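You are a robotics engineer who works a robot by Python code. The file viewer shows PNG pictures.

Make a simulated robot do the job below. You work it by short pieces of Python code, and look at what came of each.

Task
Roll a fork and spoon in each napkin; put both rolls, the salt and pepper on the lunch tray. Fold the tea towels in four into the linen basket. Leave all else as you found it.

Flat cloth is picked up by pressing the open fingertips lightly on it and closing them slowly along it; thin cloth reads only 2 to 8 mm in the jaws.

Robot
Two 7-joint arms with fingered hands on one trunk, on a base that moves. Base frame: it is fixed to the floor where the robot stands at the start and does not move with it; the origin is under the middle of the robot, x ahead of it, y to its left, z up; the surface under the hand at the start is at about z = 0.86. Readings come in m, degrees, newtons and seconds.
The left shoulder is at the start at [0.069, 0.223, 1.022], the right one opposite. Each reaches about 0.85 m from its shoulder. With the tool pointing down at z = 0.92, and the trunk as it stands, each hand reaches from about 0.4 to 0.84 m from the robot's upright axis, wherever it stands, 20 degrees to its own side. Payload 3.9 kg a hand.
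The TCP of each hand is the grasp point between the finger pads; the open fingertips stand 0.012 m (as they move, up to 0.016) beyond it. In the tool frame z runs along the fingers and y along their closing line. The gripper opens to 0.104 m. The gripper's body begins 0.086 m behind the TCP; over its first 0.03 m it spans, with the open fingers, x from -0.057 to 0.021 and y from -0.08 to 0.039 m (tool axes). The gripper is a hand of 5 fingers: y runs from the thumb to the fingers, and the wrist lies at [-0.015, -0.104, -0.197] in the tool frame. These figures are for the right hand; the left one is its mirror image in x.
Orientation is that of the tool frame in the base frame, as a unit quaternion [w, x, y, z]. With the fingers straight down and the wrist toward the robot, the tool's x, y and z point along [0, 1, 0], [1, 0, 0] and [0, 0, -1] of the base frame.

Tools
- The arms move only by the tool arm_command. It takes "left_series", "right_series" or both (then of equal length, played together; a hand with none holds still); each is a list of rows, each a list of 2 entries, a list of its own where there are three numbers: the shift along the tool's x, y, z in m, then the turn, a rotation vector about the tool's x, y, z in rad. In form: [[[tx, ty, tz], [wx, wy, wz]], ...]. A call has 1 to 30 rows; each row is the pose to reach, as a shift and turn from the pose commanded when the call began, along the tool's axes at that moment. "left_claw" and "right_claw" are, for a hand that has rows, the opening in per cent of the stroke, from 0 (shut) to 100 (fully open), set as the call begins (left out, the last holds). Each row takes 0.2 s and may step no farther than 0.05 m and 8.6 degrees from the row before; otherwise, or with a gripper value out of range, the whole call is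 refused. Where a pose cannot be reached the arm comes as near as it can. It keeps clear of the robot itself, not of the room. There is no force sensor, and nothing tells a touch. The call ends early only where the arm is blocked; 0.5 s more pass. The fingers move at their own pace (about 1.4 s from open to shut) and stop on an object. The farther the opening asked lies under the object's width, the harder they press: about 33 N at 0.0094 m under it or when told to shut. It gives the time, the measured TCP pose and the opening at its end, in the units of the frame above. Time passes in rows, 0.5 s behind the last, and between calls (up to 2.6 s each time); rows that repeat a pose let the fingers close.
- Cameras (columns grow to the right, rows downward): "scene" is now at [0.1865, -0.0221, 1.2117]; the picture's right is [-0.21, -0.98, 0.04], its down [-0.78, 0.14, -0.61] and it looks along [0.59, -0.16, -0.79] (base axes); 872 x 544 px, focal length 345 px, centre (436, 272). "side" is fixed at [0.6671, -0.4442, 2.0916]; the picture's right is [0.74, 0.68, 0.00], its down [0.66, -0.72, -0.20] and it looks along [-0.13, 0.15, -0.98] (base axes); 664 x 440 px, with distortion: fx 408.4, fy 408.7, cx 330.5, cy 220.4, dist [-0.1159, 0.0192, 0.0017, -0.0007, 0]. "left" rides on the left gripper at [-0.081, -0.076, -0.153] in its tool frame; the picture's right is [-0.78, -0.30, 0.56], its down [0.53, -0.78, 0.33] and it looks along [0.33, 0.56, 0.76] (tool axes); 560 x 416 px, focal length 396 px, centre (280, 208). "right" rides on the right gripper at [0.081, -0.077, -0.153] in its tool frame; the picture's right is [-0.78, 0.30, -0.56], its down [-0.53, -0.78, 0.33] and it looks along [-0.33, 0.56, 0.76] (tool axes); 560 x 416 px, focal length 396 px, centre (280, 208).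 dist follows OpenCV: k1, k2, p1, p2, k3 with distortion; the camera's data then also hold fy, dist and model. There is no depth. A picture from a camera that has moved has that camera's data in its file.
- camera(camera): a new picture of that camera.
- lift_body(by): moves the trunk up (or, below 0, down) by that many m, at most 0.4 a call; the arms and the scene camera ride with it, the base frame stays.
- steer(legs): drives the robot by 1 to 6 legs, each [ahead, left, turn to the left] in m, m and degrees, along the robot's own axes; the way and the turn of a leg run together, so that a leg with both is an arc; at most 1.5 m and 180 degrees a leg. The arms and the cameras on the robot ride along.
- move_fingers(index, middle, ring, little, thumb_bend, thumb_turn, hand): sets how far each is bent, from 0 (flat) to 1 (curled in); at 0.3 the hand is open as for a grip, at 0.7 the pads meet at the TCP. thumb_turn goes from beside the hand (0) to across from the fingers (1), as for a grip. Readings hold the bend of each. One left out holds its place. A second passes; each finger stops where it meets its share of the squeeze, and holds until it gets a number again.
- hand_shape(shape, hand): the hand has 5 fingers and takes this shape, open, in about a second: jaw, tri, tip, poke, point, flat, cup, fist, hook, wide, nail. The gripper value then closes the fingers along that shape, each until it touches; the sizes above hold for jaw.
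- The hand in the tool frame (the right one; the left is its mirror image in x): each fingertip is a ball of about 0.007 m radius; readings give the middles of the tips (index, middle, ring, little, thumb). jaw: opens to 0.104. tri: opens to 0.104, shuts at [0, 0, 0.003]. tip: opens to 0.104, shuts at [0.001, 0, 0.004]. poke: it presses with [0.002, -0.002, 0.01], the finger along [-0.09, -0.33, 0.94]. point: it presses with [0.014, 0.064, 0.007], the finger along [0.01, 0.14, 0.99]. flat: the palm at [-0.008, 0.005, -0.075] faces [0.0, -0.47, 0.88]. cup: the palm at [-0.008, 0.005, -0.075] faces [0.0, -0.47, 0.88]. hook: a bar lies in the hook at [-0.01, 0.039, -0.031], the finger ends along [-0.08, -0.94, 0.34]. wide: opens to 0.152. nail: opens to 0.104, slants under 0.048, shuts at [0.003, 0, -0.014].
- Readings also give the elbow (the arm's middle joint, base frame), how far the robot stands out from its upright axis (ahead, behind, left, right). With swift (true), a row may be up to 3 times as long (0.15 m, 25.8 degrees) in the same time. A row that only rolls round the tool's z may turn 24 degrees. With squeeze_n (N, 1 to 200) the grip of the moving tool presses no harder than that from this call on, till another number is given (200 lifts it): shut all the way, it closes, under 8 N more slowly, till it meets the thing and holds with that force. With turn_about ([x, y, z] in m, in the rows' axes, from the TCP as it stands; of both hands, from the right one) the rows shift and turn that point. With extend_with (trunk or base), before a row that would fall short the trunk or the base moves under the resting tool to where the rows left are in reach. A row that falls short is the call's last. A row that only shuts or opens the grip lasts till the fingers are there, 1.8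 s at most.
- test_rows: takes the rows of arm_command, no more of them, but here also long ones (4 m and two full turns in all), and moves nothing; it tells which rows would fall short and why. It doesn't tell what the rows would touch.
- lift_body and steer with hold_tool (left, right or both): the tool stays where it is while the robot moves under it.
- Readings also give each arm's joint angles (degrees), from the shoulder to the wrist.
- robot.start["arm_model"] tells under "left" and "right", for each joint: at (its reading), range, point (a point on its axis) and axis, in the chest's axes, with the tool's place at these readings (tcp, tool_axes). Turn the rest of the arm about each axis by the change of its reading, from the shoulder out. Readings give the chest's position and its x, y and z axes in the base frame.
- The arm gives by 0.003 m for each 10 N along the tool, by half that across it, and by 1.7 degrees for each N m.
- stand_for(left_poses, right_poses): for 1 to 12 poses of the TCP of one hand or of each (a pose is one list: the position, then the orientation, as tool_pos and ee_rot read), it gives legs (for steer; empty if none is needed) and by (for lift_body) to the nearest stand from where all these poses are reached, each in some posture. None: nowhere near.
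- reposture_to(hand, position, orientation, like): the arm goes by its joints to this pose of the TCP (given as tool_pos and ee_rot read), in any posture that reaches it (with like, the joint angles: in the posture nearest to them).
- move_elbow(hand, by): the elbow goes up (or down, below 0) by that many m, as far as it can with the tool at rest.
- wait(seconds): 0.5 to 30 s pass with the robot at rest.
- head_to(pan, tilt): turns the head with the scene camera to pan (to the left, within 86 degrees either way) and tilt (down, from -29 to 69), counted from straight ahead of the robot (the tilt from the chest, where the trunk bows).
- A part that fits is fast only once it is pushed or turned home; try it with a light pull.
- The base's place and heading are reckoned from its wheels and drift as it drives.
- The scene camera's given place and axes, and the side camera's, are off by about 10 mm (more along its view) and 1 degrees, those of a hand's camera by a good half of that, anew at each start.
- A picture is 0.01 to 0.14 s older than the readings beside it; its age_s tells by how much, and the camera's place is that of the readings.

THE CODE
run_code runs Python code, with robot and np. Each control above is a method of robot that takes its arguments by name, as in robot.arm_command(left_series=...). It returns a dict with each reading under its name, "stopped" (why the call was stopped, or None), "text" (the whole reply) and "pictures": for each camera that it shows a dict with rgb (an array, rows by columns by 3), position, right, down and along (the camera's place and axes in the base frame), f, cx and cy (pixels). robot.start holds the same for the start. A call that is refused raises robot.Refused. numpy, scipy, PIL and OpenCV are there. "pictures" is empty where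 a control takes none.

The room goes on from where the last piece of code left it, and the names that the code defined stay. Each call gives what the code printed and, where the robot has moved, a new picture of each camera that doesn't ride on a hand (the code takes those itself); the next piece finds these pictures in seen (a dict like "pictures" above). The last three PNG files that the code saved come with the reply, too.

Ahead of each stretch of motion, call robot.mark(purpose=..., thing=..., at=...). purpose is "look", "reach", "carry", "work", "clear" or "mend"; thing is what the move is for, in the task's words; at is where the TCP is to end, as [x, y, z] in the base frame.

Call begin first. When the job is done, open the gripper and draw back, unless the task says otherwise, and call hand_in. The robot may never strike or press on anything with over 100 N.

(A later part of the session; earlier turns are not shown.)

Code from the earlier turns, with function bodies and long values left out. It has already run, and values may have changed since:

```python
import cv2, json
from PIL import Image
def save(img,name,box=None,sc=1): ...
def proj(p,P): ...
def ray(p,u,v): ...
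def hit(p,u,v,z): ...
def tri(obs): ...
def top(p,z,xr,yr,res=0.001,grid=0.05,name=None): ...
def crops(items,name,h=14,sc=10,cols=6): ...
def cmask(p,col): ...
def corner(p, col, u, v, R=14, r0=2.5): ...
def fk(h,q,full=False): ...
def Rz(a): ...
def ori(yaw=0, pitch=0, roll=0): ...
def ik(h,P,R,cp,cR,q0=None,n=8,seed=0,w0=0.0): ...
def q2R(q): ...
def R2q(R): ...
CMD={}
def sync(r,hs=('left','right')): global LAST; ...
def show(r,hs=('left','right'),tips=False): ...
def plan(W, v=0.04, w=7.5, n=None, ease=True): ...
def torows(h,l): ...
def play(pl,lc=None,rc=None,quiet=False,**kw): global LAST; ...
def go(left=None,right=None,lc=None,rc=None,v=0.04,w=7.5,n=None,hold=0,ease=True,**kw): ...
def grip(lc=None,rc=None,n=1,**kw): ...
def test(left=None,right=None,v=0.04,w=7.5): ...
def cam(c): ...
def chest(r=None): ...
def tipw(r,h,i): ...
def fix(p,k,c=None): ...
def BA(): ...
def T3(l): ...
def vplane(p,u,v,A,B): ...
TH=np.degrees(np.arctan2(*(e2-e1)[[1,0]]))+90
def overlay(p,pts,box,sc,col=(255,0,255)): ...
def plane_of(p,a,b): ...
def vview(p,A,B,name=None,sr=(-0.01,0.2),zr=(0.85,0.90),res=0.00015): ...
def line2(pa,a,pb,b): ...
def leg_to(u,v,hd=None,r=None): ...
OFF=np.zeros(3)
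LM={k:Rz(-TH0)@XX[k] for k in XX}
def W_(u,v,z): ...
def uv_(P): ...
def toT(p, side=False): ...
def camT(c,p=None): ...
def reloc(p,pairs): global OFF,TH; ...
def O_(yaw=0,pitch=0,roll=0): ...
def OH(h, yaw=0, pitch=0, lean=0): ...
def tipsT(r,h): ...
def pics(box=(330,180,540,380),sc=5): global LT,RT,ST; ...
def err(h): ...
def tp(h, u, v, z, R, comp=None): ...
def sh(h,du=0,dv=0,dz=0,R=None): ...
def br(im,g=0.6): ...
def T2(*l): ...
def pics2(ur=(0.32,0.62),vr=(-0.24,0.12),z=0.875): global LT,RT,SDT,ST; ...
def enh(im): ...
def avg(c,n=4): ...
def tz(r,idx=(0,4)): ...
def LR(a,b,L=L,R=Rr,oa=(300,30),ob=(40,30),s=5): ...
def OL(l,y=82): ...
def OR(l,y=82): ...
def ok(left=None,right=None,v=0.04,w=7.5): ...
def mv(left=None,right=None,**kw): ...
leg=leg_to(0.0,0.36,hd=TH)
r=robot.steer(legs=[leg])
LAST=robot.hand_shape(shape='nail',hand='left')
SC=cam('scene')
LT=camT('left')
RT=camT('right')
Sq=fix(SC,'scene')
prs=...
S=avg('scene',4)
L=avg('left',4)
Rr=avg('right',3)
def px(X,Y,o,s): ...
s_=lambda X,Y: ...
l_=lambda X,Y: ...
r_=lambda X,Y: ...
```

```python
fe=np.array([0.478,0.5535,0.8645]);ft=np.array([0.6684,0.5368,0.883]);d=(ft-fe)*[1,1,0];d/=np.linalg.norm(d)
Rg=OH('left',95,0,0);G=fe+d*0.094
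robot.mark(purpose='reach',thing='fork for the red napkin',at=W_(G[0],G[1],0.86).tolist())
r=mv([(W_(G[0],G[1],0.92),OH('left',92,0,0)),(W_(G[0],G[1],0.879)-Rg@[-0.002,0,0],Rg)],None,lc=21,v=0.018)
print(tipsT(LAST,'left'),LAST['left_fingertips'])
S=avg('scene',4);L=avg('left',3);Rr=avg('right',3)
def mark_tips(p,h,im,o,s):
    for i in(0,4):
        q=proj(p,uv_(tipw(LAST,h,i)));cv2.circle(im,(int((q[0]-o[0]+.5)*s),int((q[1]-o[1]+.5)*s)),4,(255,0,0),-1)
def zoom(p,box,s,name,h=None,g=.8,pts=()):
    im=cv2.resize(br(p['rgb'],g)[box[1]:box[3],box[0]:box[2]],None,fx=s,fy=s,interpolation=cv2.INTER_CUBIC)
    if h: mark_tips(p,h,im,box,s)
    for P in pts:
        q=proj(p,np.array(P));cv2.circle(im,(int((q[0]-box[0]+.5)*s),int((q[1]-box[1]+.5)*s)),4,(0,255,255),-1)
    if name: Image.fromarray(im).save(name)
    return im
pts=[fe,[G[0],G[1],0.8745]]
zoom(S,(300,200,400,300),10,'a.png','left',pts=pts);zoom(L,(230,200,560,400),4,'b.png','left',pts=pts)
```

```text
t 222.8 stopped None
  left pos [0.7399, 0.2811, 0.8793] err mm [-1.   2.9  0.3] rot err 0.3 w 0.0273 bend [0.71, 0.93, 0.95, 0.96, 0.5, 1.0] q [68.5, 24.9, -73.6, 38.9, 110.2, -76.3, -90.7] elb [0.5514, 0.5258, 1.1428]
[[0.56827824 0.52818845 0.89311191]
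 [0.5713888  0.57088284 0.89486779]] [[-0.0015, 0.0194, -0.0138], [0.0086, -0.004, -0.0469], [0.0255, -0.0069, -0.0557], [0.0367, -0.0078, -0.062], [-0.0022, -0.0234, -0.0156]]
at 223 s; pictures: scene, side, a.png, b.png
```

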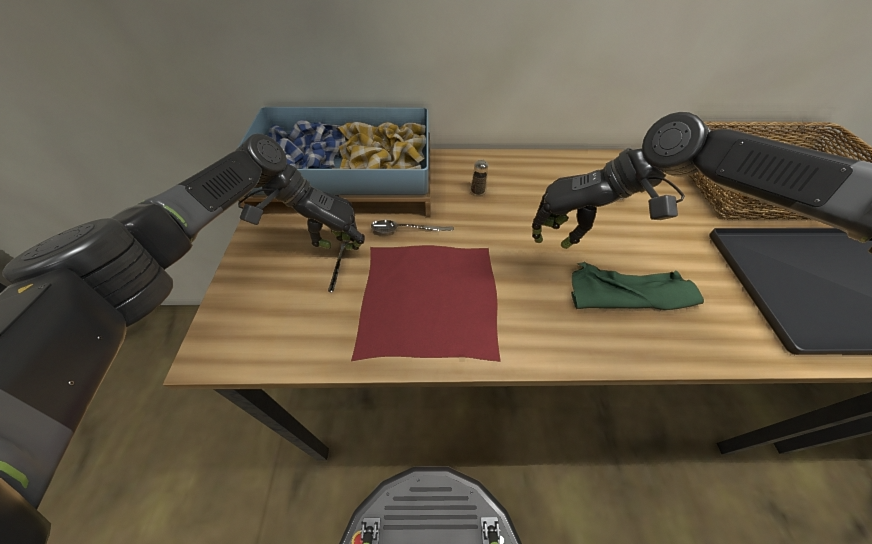

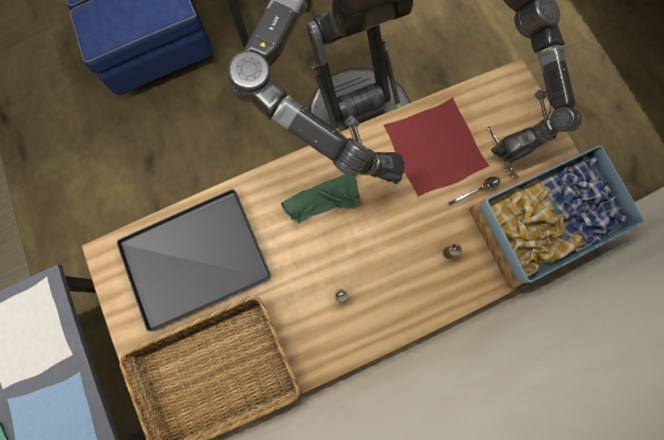

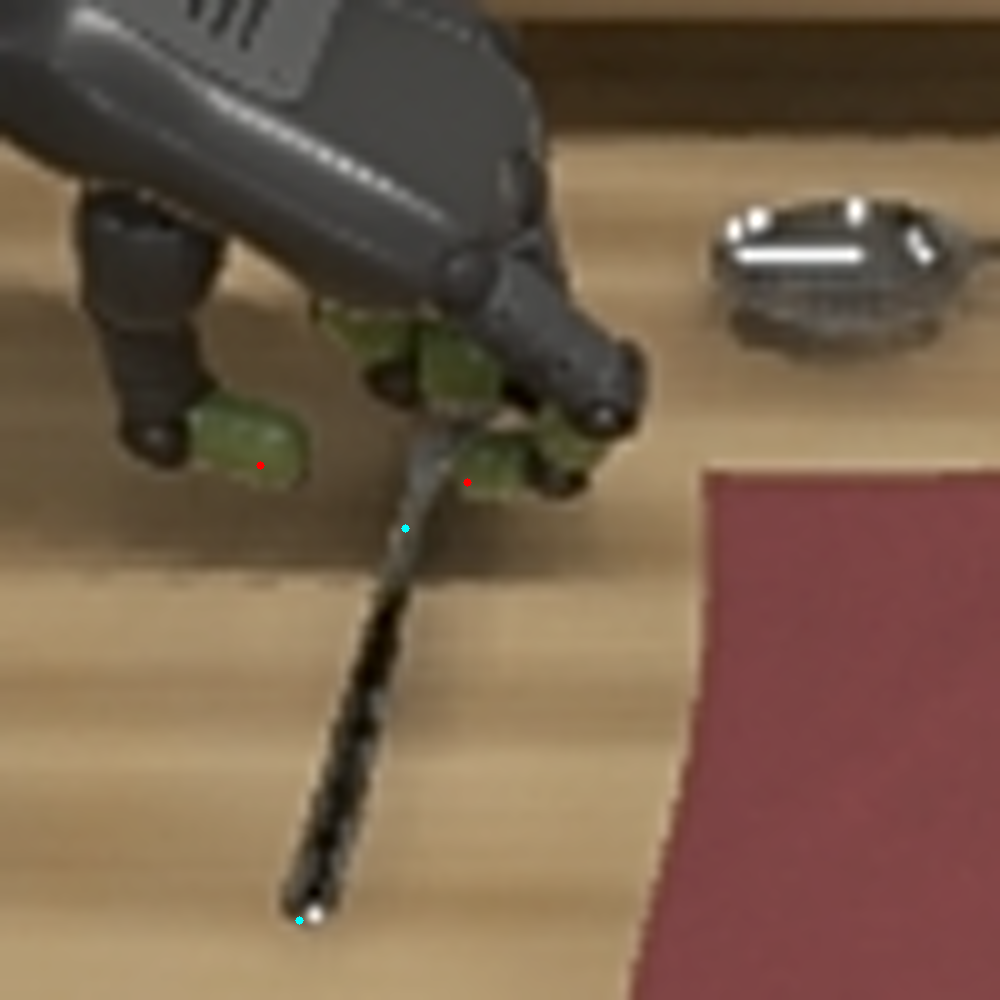

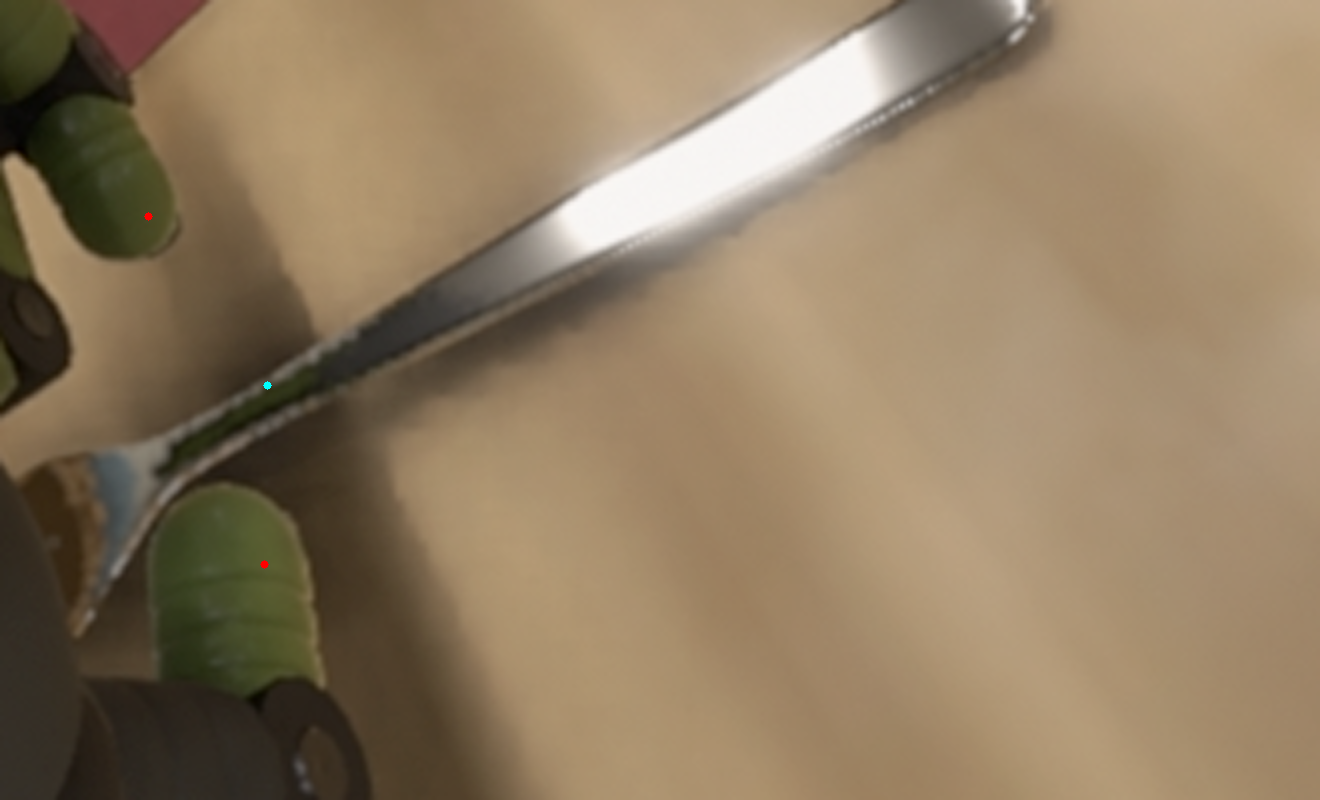

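```python
P0=CMD['left'][0].copy();P0[2]=0.8578
r=mv([(P0,Rg)],None,v=0.012)
print(tipsT(LAST,'left'),LAST['left_fingertips'])
r=grip(lc=0,squeeze_n=5);print(LAST['left_fingertips'])
robot.mark(purpose='carry',thing='fork for the red napkin',at=W_(0.506,0.36,0.865).tolist())
r=play({'left':[(P0+[0,0,z],Rg) for z in(.006,.014,.022,.030)]});print(LAST['left_fingertips'])
S=avg('scene',4);L=avg('left',3);Rr=avg('right',3)
zoom(S,(300,200,400,300),10,'a.png','left');zoom(L,(230,150,560,400),4,'b.png','left')
```

```text
t 223.8 stopped None
  left pos [0.7414, 0.2786, 0.8583] err mm [0.5 0.4 0.5] rot err 0.4 w 0.0216 bend [0.72, 0.93, 0.95, 0.96, 0.5, 1.0] q [67.1, 22.6, -73.0, 34.3, 109.9, -75.8, -94.0] elb [0.5461, 0.5177, 1.1326]
[[0.57049677 0.5275299  0.87154476]
 [0.5727627  0.56448244 0.87333232]] [[-0.0017, 0.0184, -0.0132], [0.0086, -0.004, -0.0469], [0.0255, -0.0069, -0.0557], [0.0367, -0.0078, -0.062], [-0.0028, -0.0186, -0.0151]]
t 225.5 stopped None
  left pos [0.7399, 0.2799, 0.8598] err mm [-1.   1.7  2. ] rot err 0.3 w 0.0027 bend [0.76, 0.96, 0.98, 0.99, 0.5, 1.0] q [67.1, 22.6, -73.0, 34.4, 109.9, -75.8, -93.9] elb [0.5461, 0.5177, 1.1326]
[[-0.0049, 0.0069, -0.0145], [0.0094, -0.0039, -0.0506], [0.0245, -0.0064, -0.0594], [0.0363, -0.0076, -0.0665], [-0.0039, -0.0119, -0.0159]]
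t 226.8 stopped None
  left pos [0.7408, 0.2804, 0.8884] err mm [-0.1  2.2  0.6] rot err 0.3 w 0.0023 bend [0.76, 1.0, 1.0, 1.0, 0.5, 1.0] q [69.8, 25.8, -75.6, 40.6, 111.9, -76.1, -89.5] elb [0.5556, 0.5298, 1.1477]
[[-0.0035, 0.0063, -0.0136], [0.009, -0.0021, -0.0576], [0.0249, -0.0059, -0.064], [0.0377, -0.0061, -0.0688], [-0.0039, -0.0119, -0.0159]]
at 227 s; pictures: scene, side, a.png, b.png
```

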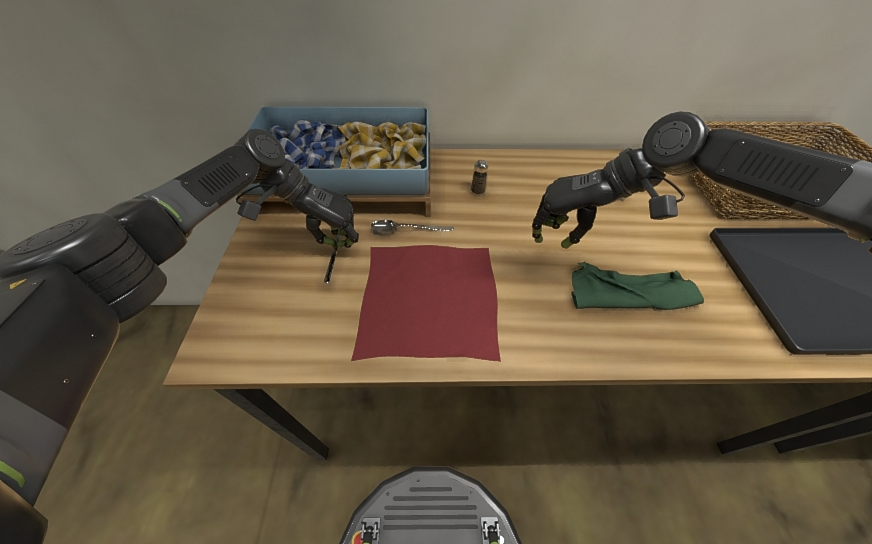

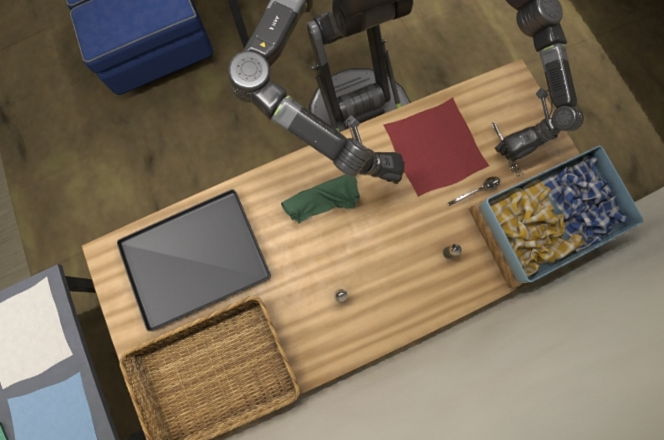

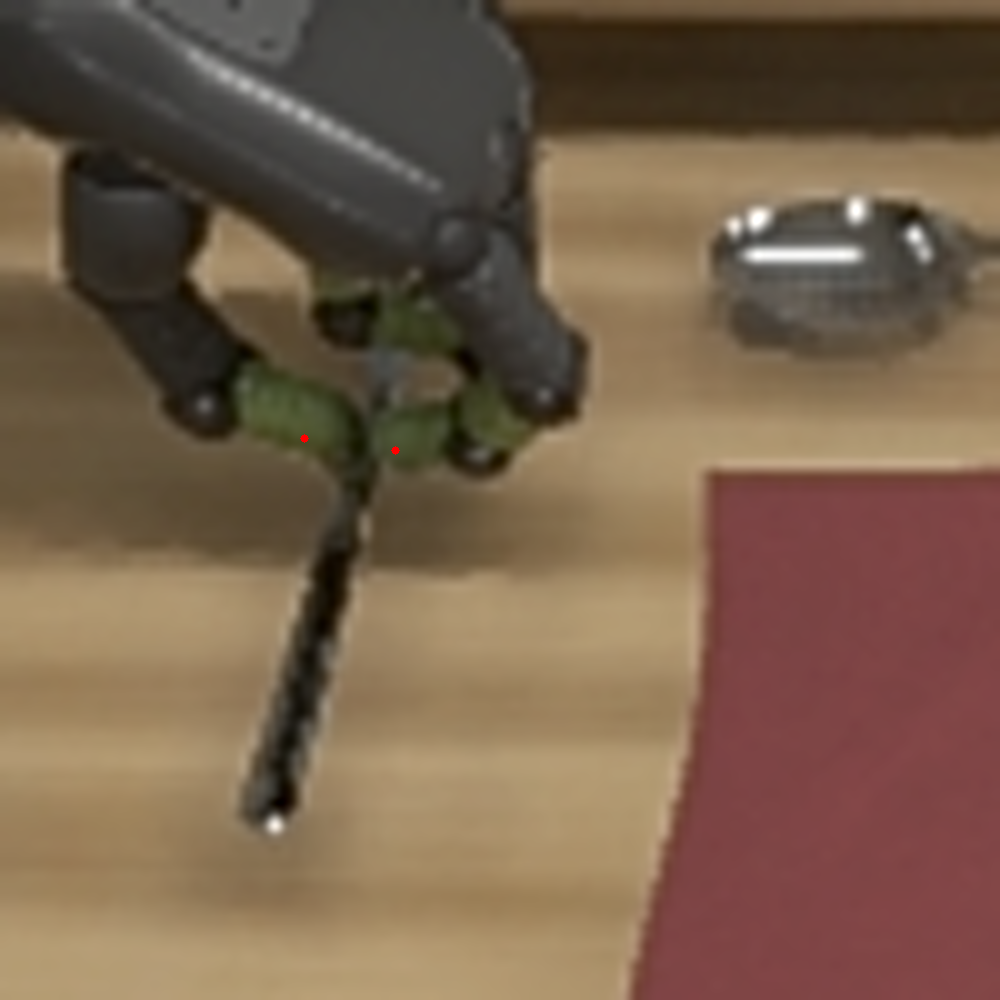

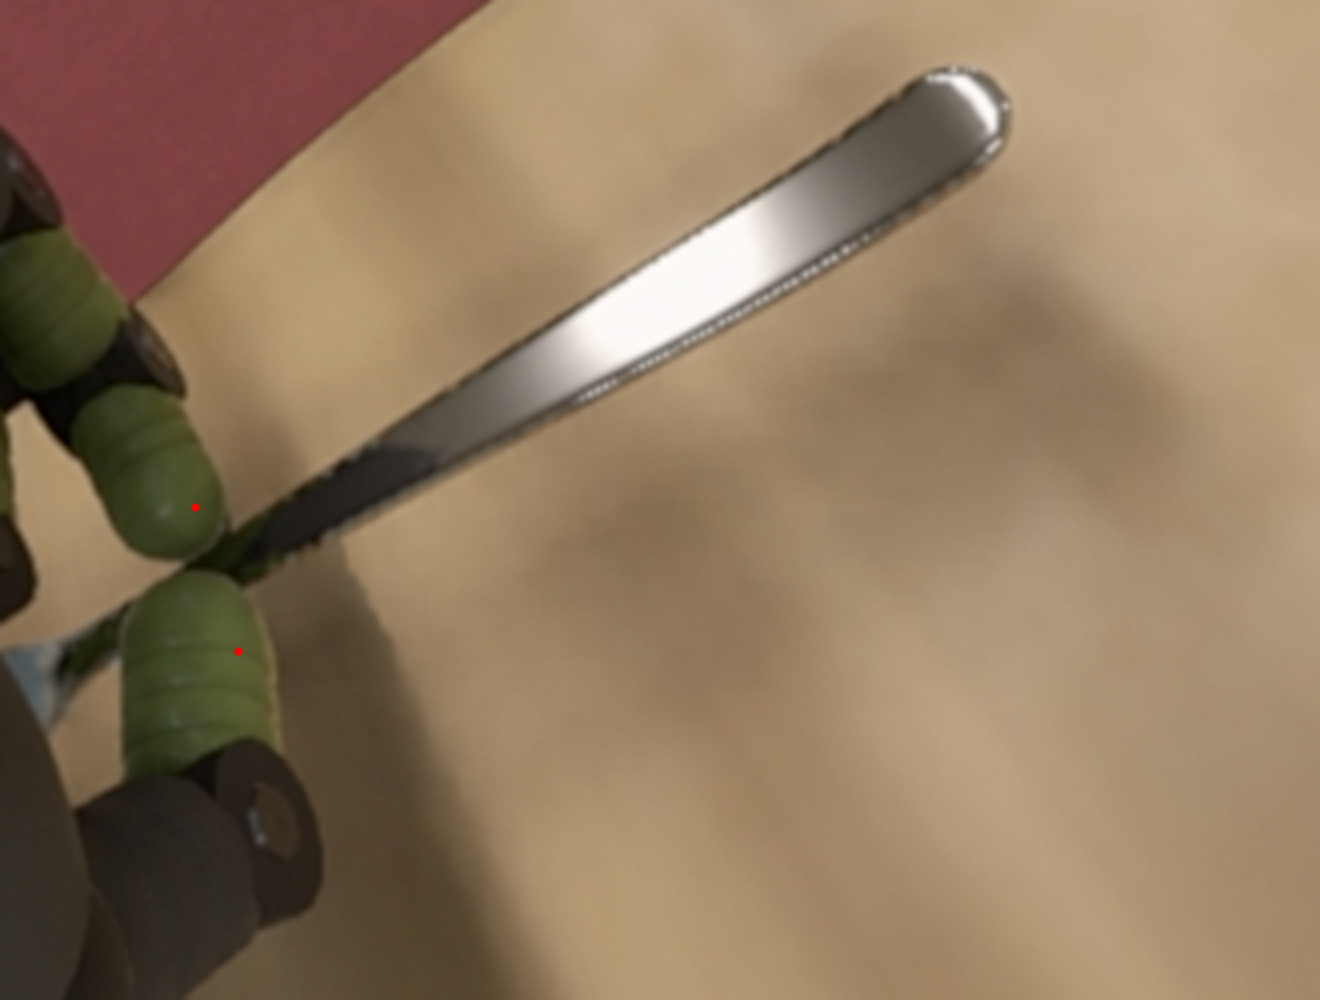

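```python
a=T2((S,*px(268,822,(300,200),10)),(L,*px(995,90,(230,150),4)))
b=tipsT(LAST,'left').mean(0);ang=np.degrees(np.arctan2(*(b-a)[[1,0]]));print(b,ang,np.linalg.norm(b-a),b[2]-a[2])
yawp=95-(90-ang);print(yawp)
Rp=OH('left',yawp,0,0);off=np.array([-0.0037,-0.002,-0.0145])
Pp=W_(0.507,0.354,0.8645+0.0145)-Rp@off
r=mv([(W_(0.545,0.46,0.905),OH('left',50,0,0)),(Pp+[0,0,.018],Rp)],None,v=.025,w=6.5)
print(LAST['left_fingertips'],tipsT(LAST,'left'))
S=avg('scene',4);L=avg('left',3);Rr=avg('right',3)
zoom(S,(340,220,520,340),8,'a.png','left');save(br(np.hstack([L['rgb'],Rr['rgb']]),.7),'b.png',sc=1.6)
```

```text
[0.4781 0.5527 0.8957] [[-0.4, 0.3], [-2.7, -0.4]]
[0.56920052 0.55022117 0.90313689] -1.5787681086157852 0.09141994999748951 0.00740550506056914
3.4212318913842097
t 231.0 stopped None
  left pos [0.6075, 0.1312, 0.8826] err mm [-0.2 -0.2  0.1] rot err 0.3 w 0.0023 bend [0.76, 1.0, 1.0, 1.0, 0.5, 1.0] q [64.0, 18.8, -86.5, 92.1, 28.9, -74.4, 76.4] elb [0.5352, 0.5009, 1.1121]
[[-0.0035, 0.0063, -0.0136], [0.009, -0.0021, -0.0576], [0.0249, -0.0059, -0.064], [0.0377, -0.0061, -0.0688], [-0.0034, -0.0124, -0.0153]] [[0.51515111 0.35349036 0.8962287 ]
 [0.49648993 0.35478403 0.89786471]]
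at 231 s; pictures: scene, side, a.png, b.png
```

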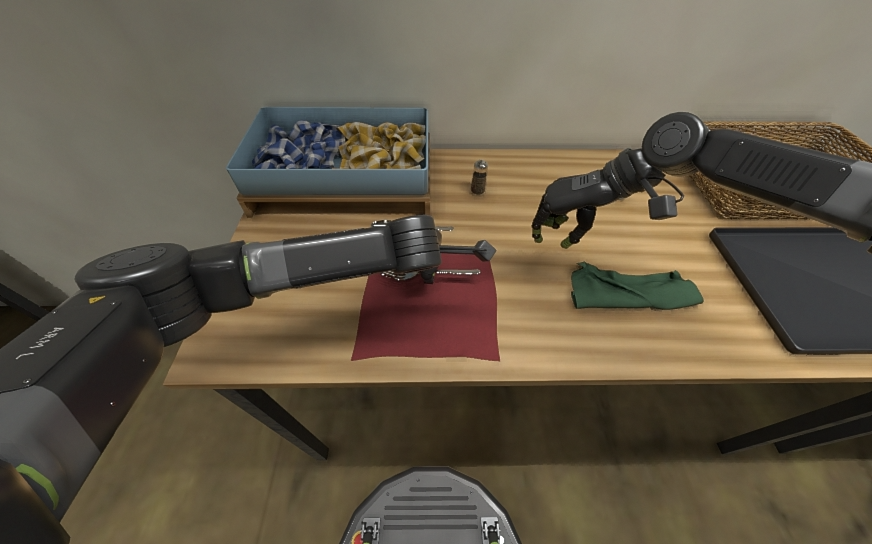

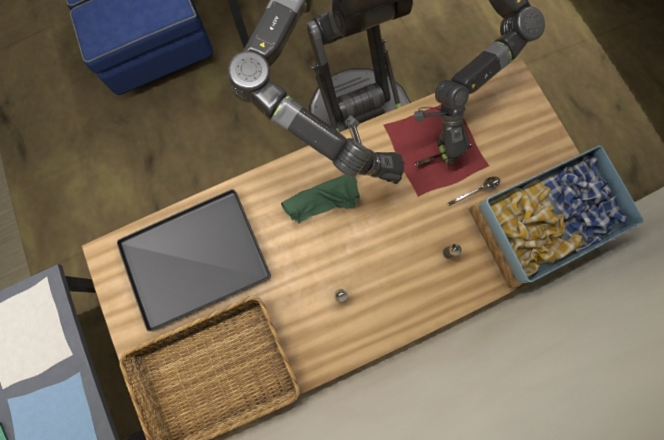

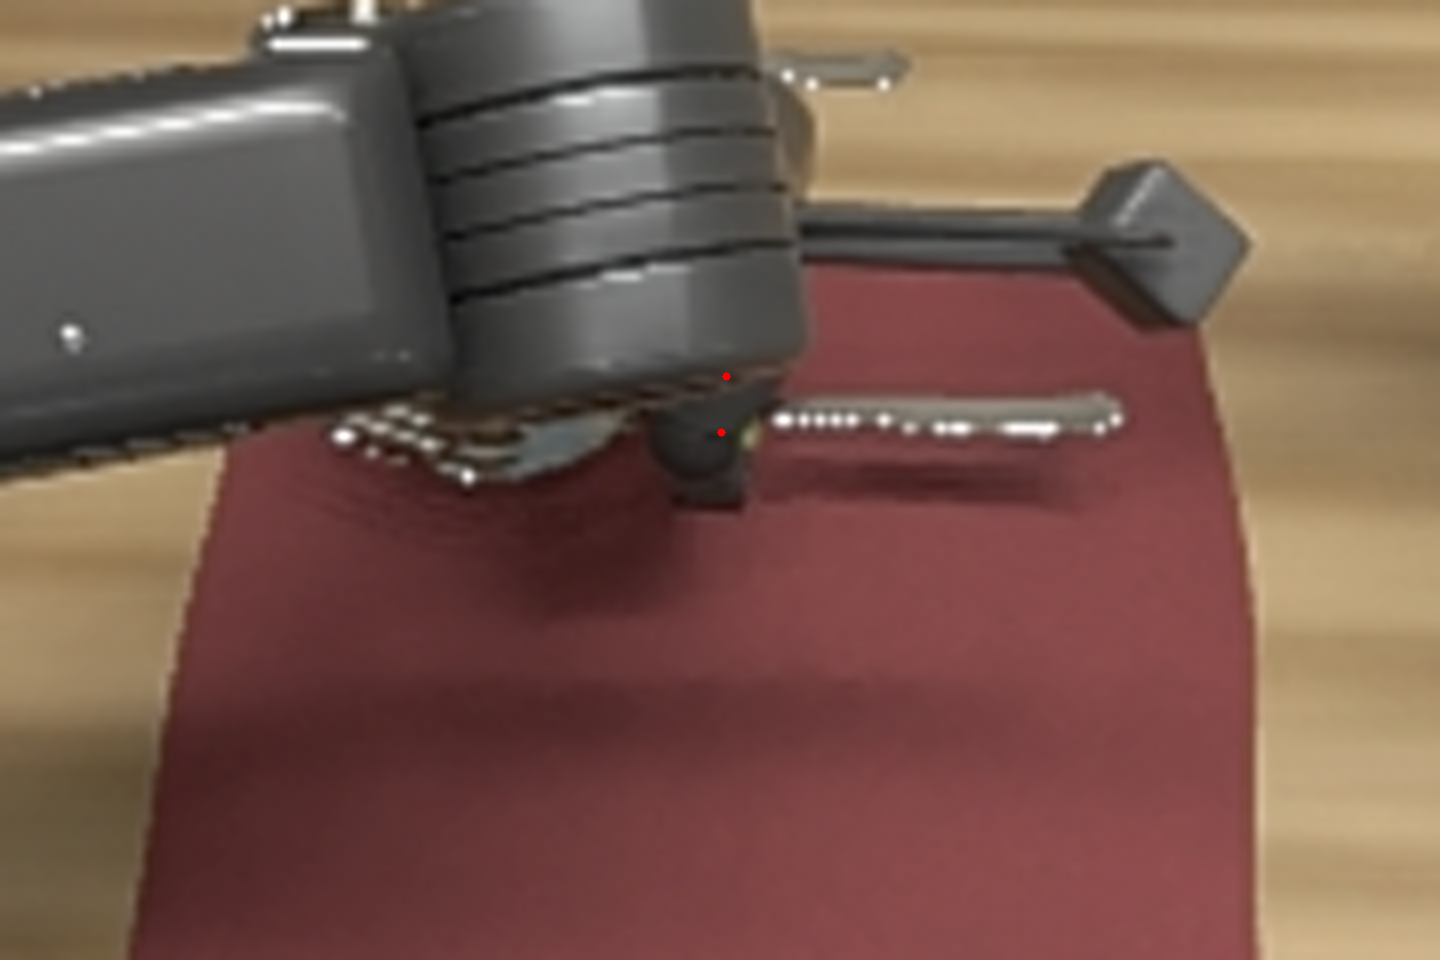

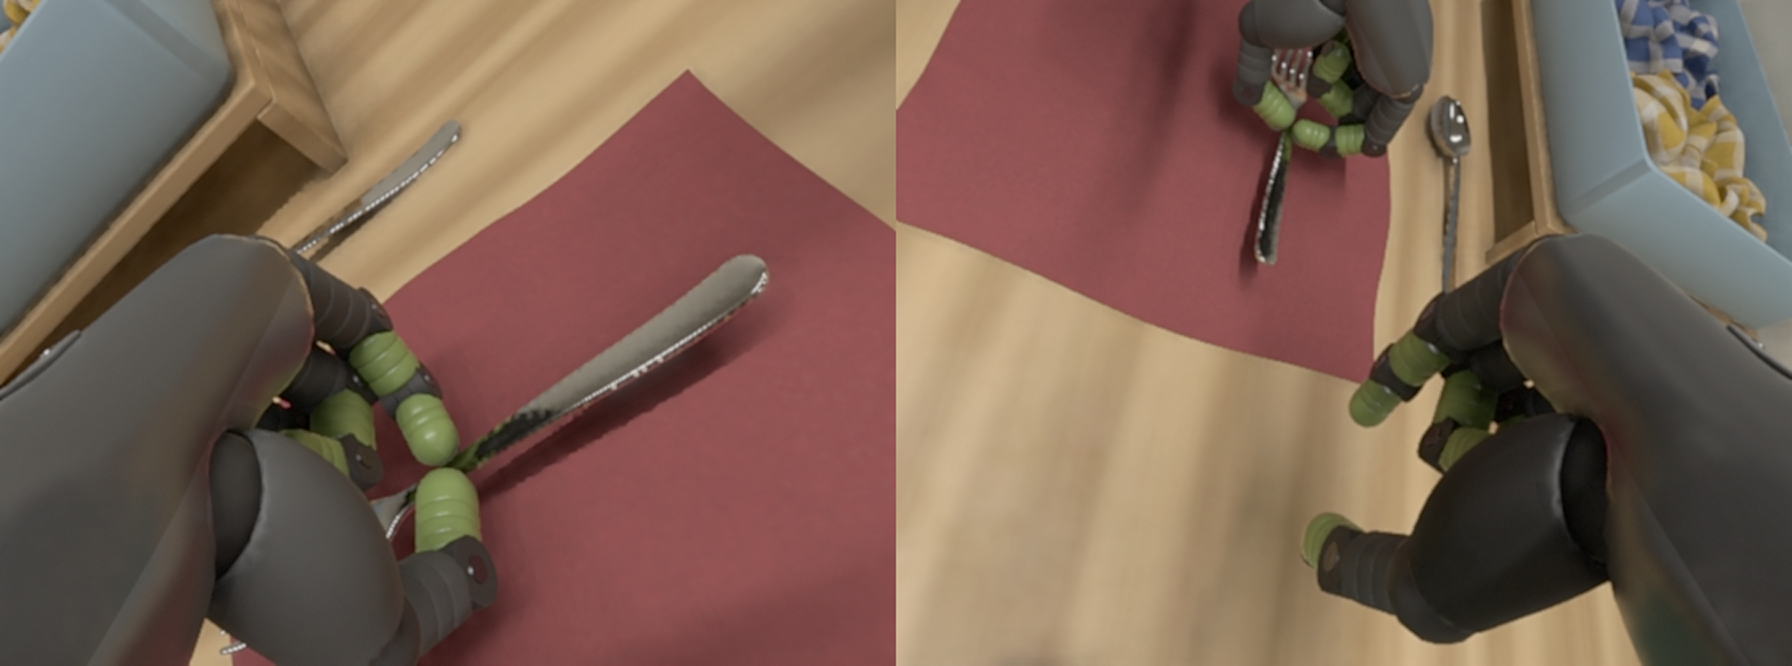

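```python
Pq=Pp+W_(0.001,-0.001,0)-OFF+[0,0,-0.001]
r=mv([(Pq,Rp)],None,v=0.008)
robot.mark(purpose='clear',thing='fork for the red napkin',at=(Pq+[0,0,.03]).tolist())
r=grip(lc=22,quiet=True)
r=go([(Pq+[0,0,.035],Rp)],None,v=.016,quiet=True)
Rs=OH('left',0,0,10)
robot.mark(purpose='reach',thing='spoon for the red napkin',at=W_(0.607,0.407,0.882).tolist())
r=mv([(W_(0.55,0.385,0.918),OH('left',2,0,5)),(W_(0.600,0.408,0.912),Rs)],None,lc=100,v=.02)
print(LAST['left_fingertips'],tipsT(LAST,'left'))
S=avg('scene',4);L=avg('left',3);Rr=avg('right',3)
zoom(S,(340,190,520,310),8,'a.png','left');save(br(np.hstack([L['rgb'],Rr['rgb']]),.7),'b.png',sc=1.6)
```

```text
t 232.1 stopped None
  left pos [0.608, 0.1323, 0.8637] err mm [-0.2  2.2  0.2] rot err 0.3 w 0.0024 bend [0.76, 1.0, 1.0, 1.0, 0.5, 1.0] q [62.3, 18.3, -87.1, 89.9, 27.2, -72.5, 76.5] elb [0.5321, 0.4933, 1.1003]
t 236.7 stopped None
  left pos [0.7118, 0.1446, 0.9114] err mm [ 0.8  2.8 -0.6] rot err 0.1 w 0.104 bend [0.31, 0.93, 0.95, 0.96, 0.3, 0.97] q [71.0, 14.2, -85.1, 72.8, 34.7, -74.6, 62.5] elb [0.5445, 0.4631, 1.146]
[[-0.0009, 0.0578, 0.0029], [0.0086, -0.0039, -0.047], [0.0255, -0.0065, -0.056], [0.0359, -0.0088, -0.0622], [-0.0002, -0.0596, 0.0022]] [[0.65745384 0.41049422 0.90829891]
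 [0.54005508 0.41103249 0.90929002]]
at 237 s; pictures: scene, side, a.png, b.png
```

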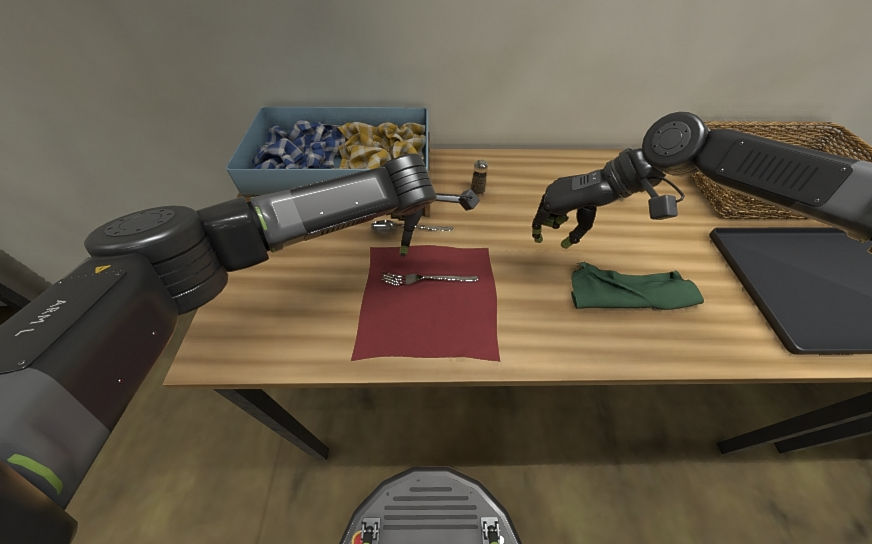

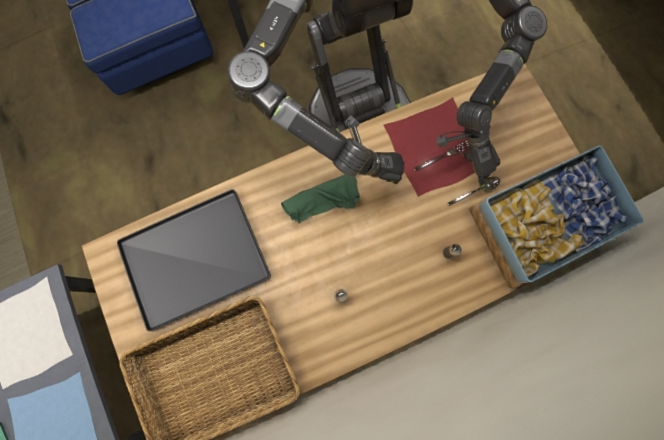

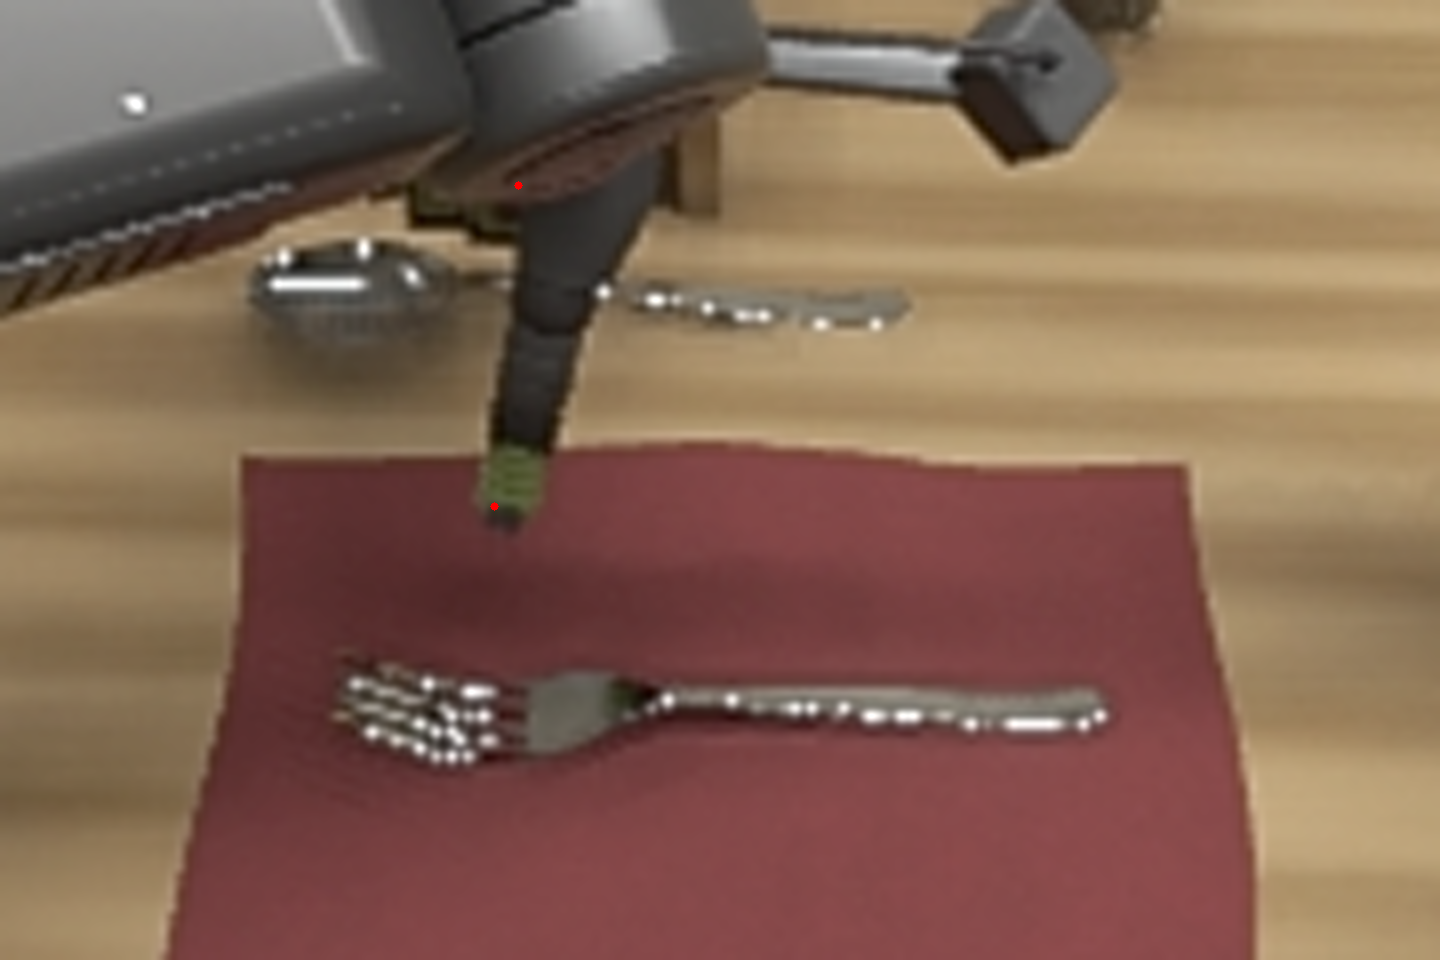

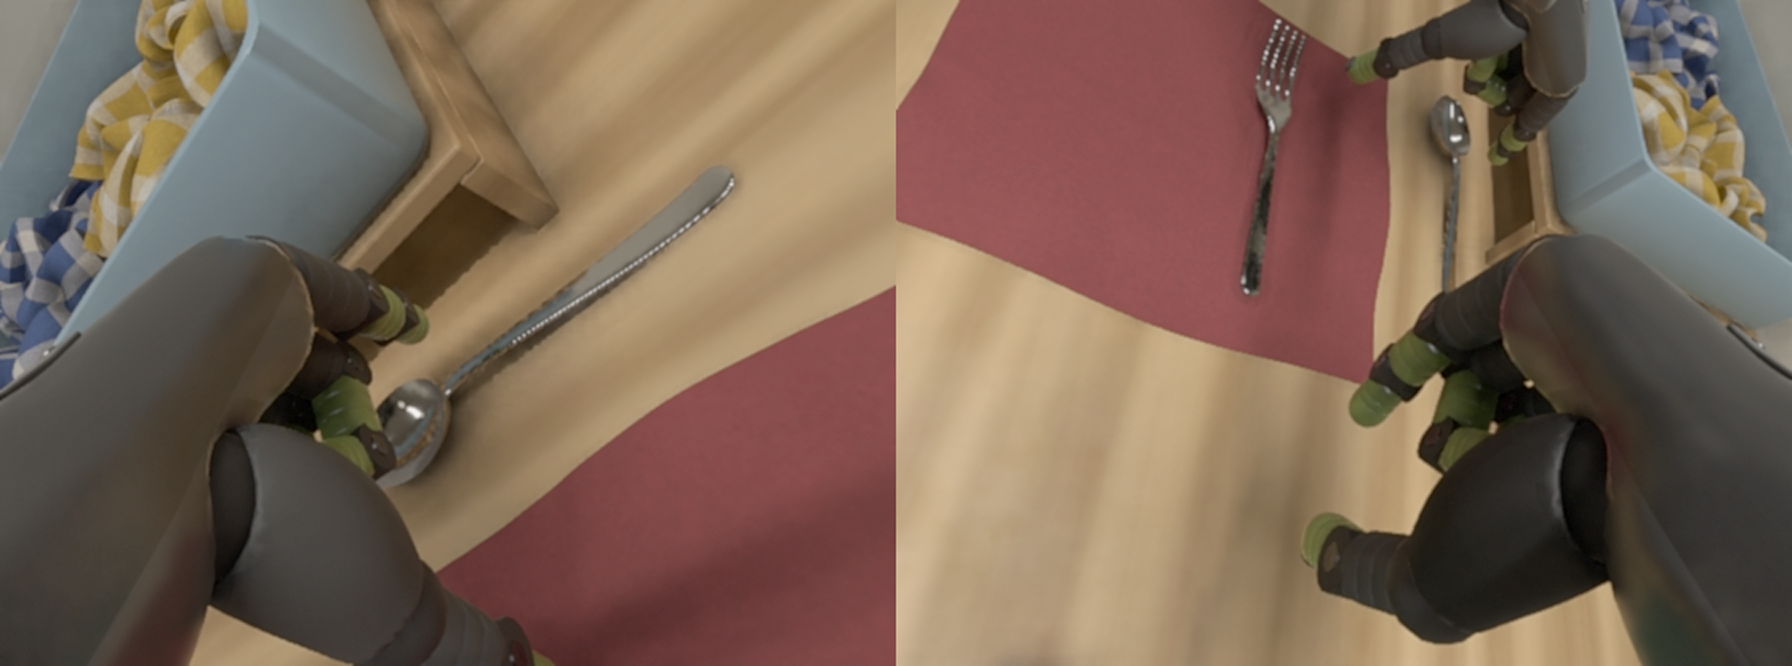

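```python
lb=lambda X,Y:(L,*px(X,Y,(0,0),1.6)); rb=lambda X,Y:(Rr,*px(X-896,Y,(0,0),1.6)); s_=lambda X,Y:(S,*px(X,Y,(340,190),8))
print('end');se=T2(lb(730,171),s_(908,305))
print('neck');sn=T2(lb(446,392),s_(455,280),rb(1455,158))
print('riser');T2(lb(479,160),rb(1545,228))
print('fork');f0=T2(s_(1108,710),rb(1250,294));f1=T2(s_(650,700),rb(1276,125));f2=T2(s_(338,700),rb(1292,27))
for z in(0.875,0.88): print(hit(*lb(485,358),z))
```

```text
end
[0.65   0.3034 0.8705] [[4.3, -1.9], [-0.9, -0.3]]
neck
[0.6514 0.4301 0.8761] [[0.7, -2.4], [-0.1, 0.6], [0.5, -1.0]]
riser
[0.6919 0.3597 0.9145] [[-3.0, -4.2], [-2.6, -0.1]]
fork
[0.5083 0.2565 0.8672] [[-0.1, -0.3], [-0.7, 0.2]]
[0.5065 0.3727 0.8734] [[0.0, 0.0], [0.0, -0.0]]
[0.5023 0.45   0.8817] [[-0.2, -0.7], [-1.4, 0.2]]
[0.65182638 0.40958865 0.875     ]
[0.64834717 0.40671379 0.88      ]
at 237 s; pictures: none, as the robot has not moved
```

```python
r=mv([sh('left',0.0085,0,-0.006),sh('left',0.0088,0,-0.033)],None,v=.014,quiet=True)
print(tipsT(LAST,'left'))
robot.mark(purpose='work',thing='spoon for the red napkin',at=W_(0.602,0.408,0.879).tolist())
r=play({'left':[sh('left',-d_,0,0) for d_ in(0.001,0.003,0.005,0.007)]},lc=50,squeeze_n=5)
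print(LAST['left_fingertips'],tipsT(LAST,'left'))
S=avg('scene',4);L=avg('left',3);Rr=avg('right',3)
zoom(S,(340,190,520,310),8,'a.png','left');save(br(np.hstack([L['rgb'],Rr['rgb']]),.7),'b.png',sc=1.6)
```

```text
[[0.66502685 0.40949056 0.8757837 ]
 [0.54762682 0.41026024 0.87639991]]
t 239.2 stopped None
  left pos [0.7125, 0.1429, 0.8793] err mm [-0.1  1.8  0.3] rot err 0.2 w 0.0539 bend [0.56, 0.93, 0.95, 0.96, 0.38, 1.0] q [68.7, 12.7, -87.0, 68.7, 32.8, -70.5, 63.6] elb [0.5394, 0.459, 1.1318]
[[-0.0004, 0.0329, -0.0103], [0.0086, -0.0039, -0.047], [0.0255, -0.0065, -0.056], [0.0359, -0.0088, -0.0622], [-0.0006, -0.0347, -0.0088]] [[0.63387762 0.40736354 0.88935289]
 [0.56627696 0.40742204 0.88787034]]
at 239 s; pictures: scene, side, a.png, b.png
```

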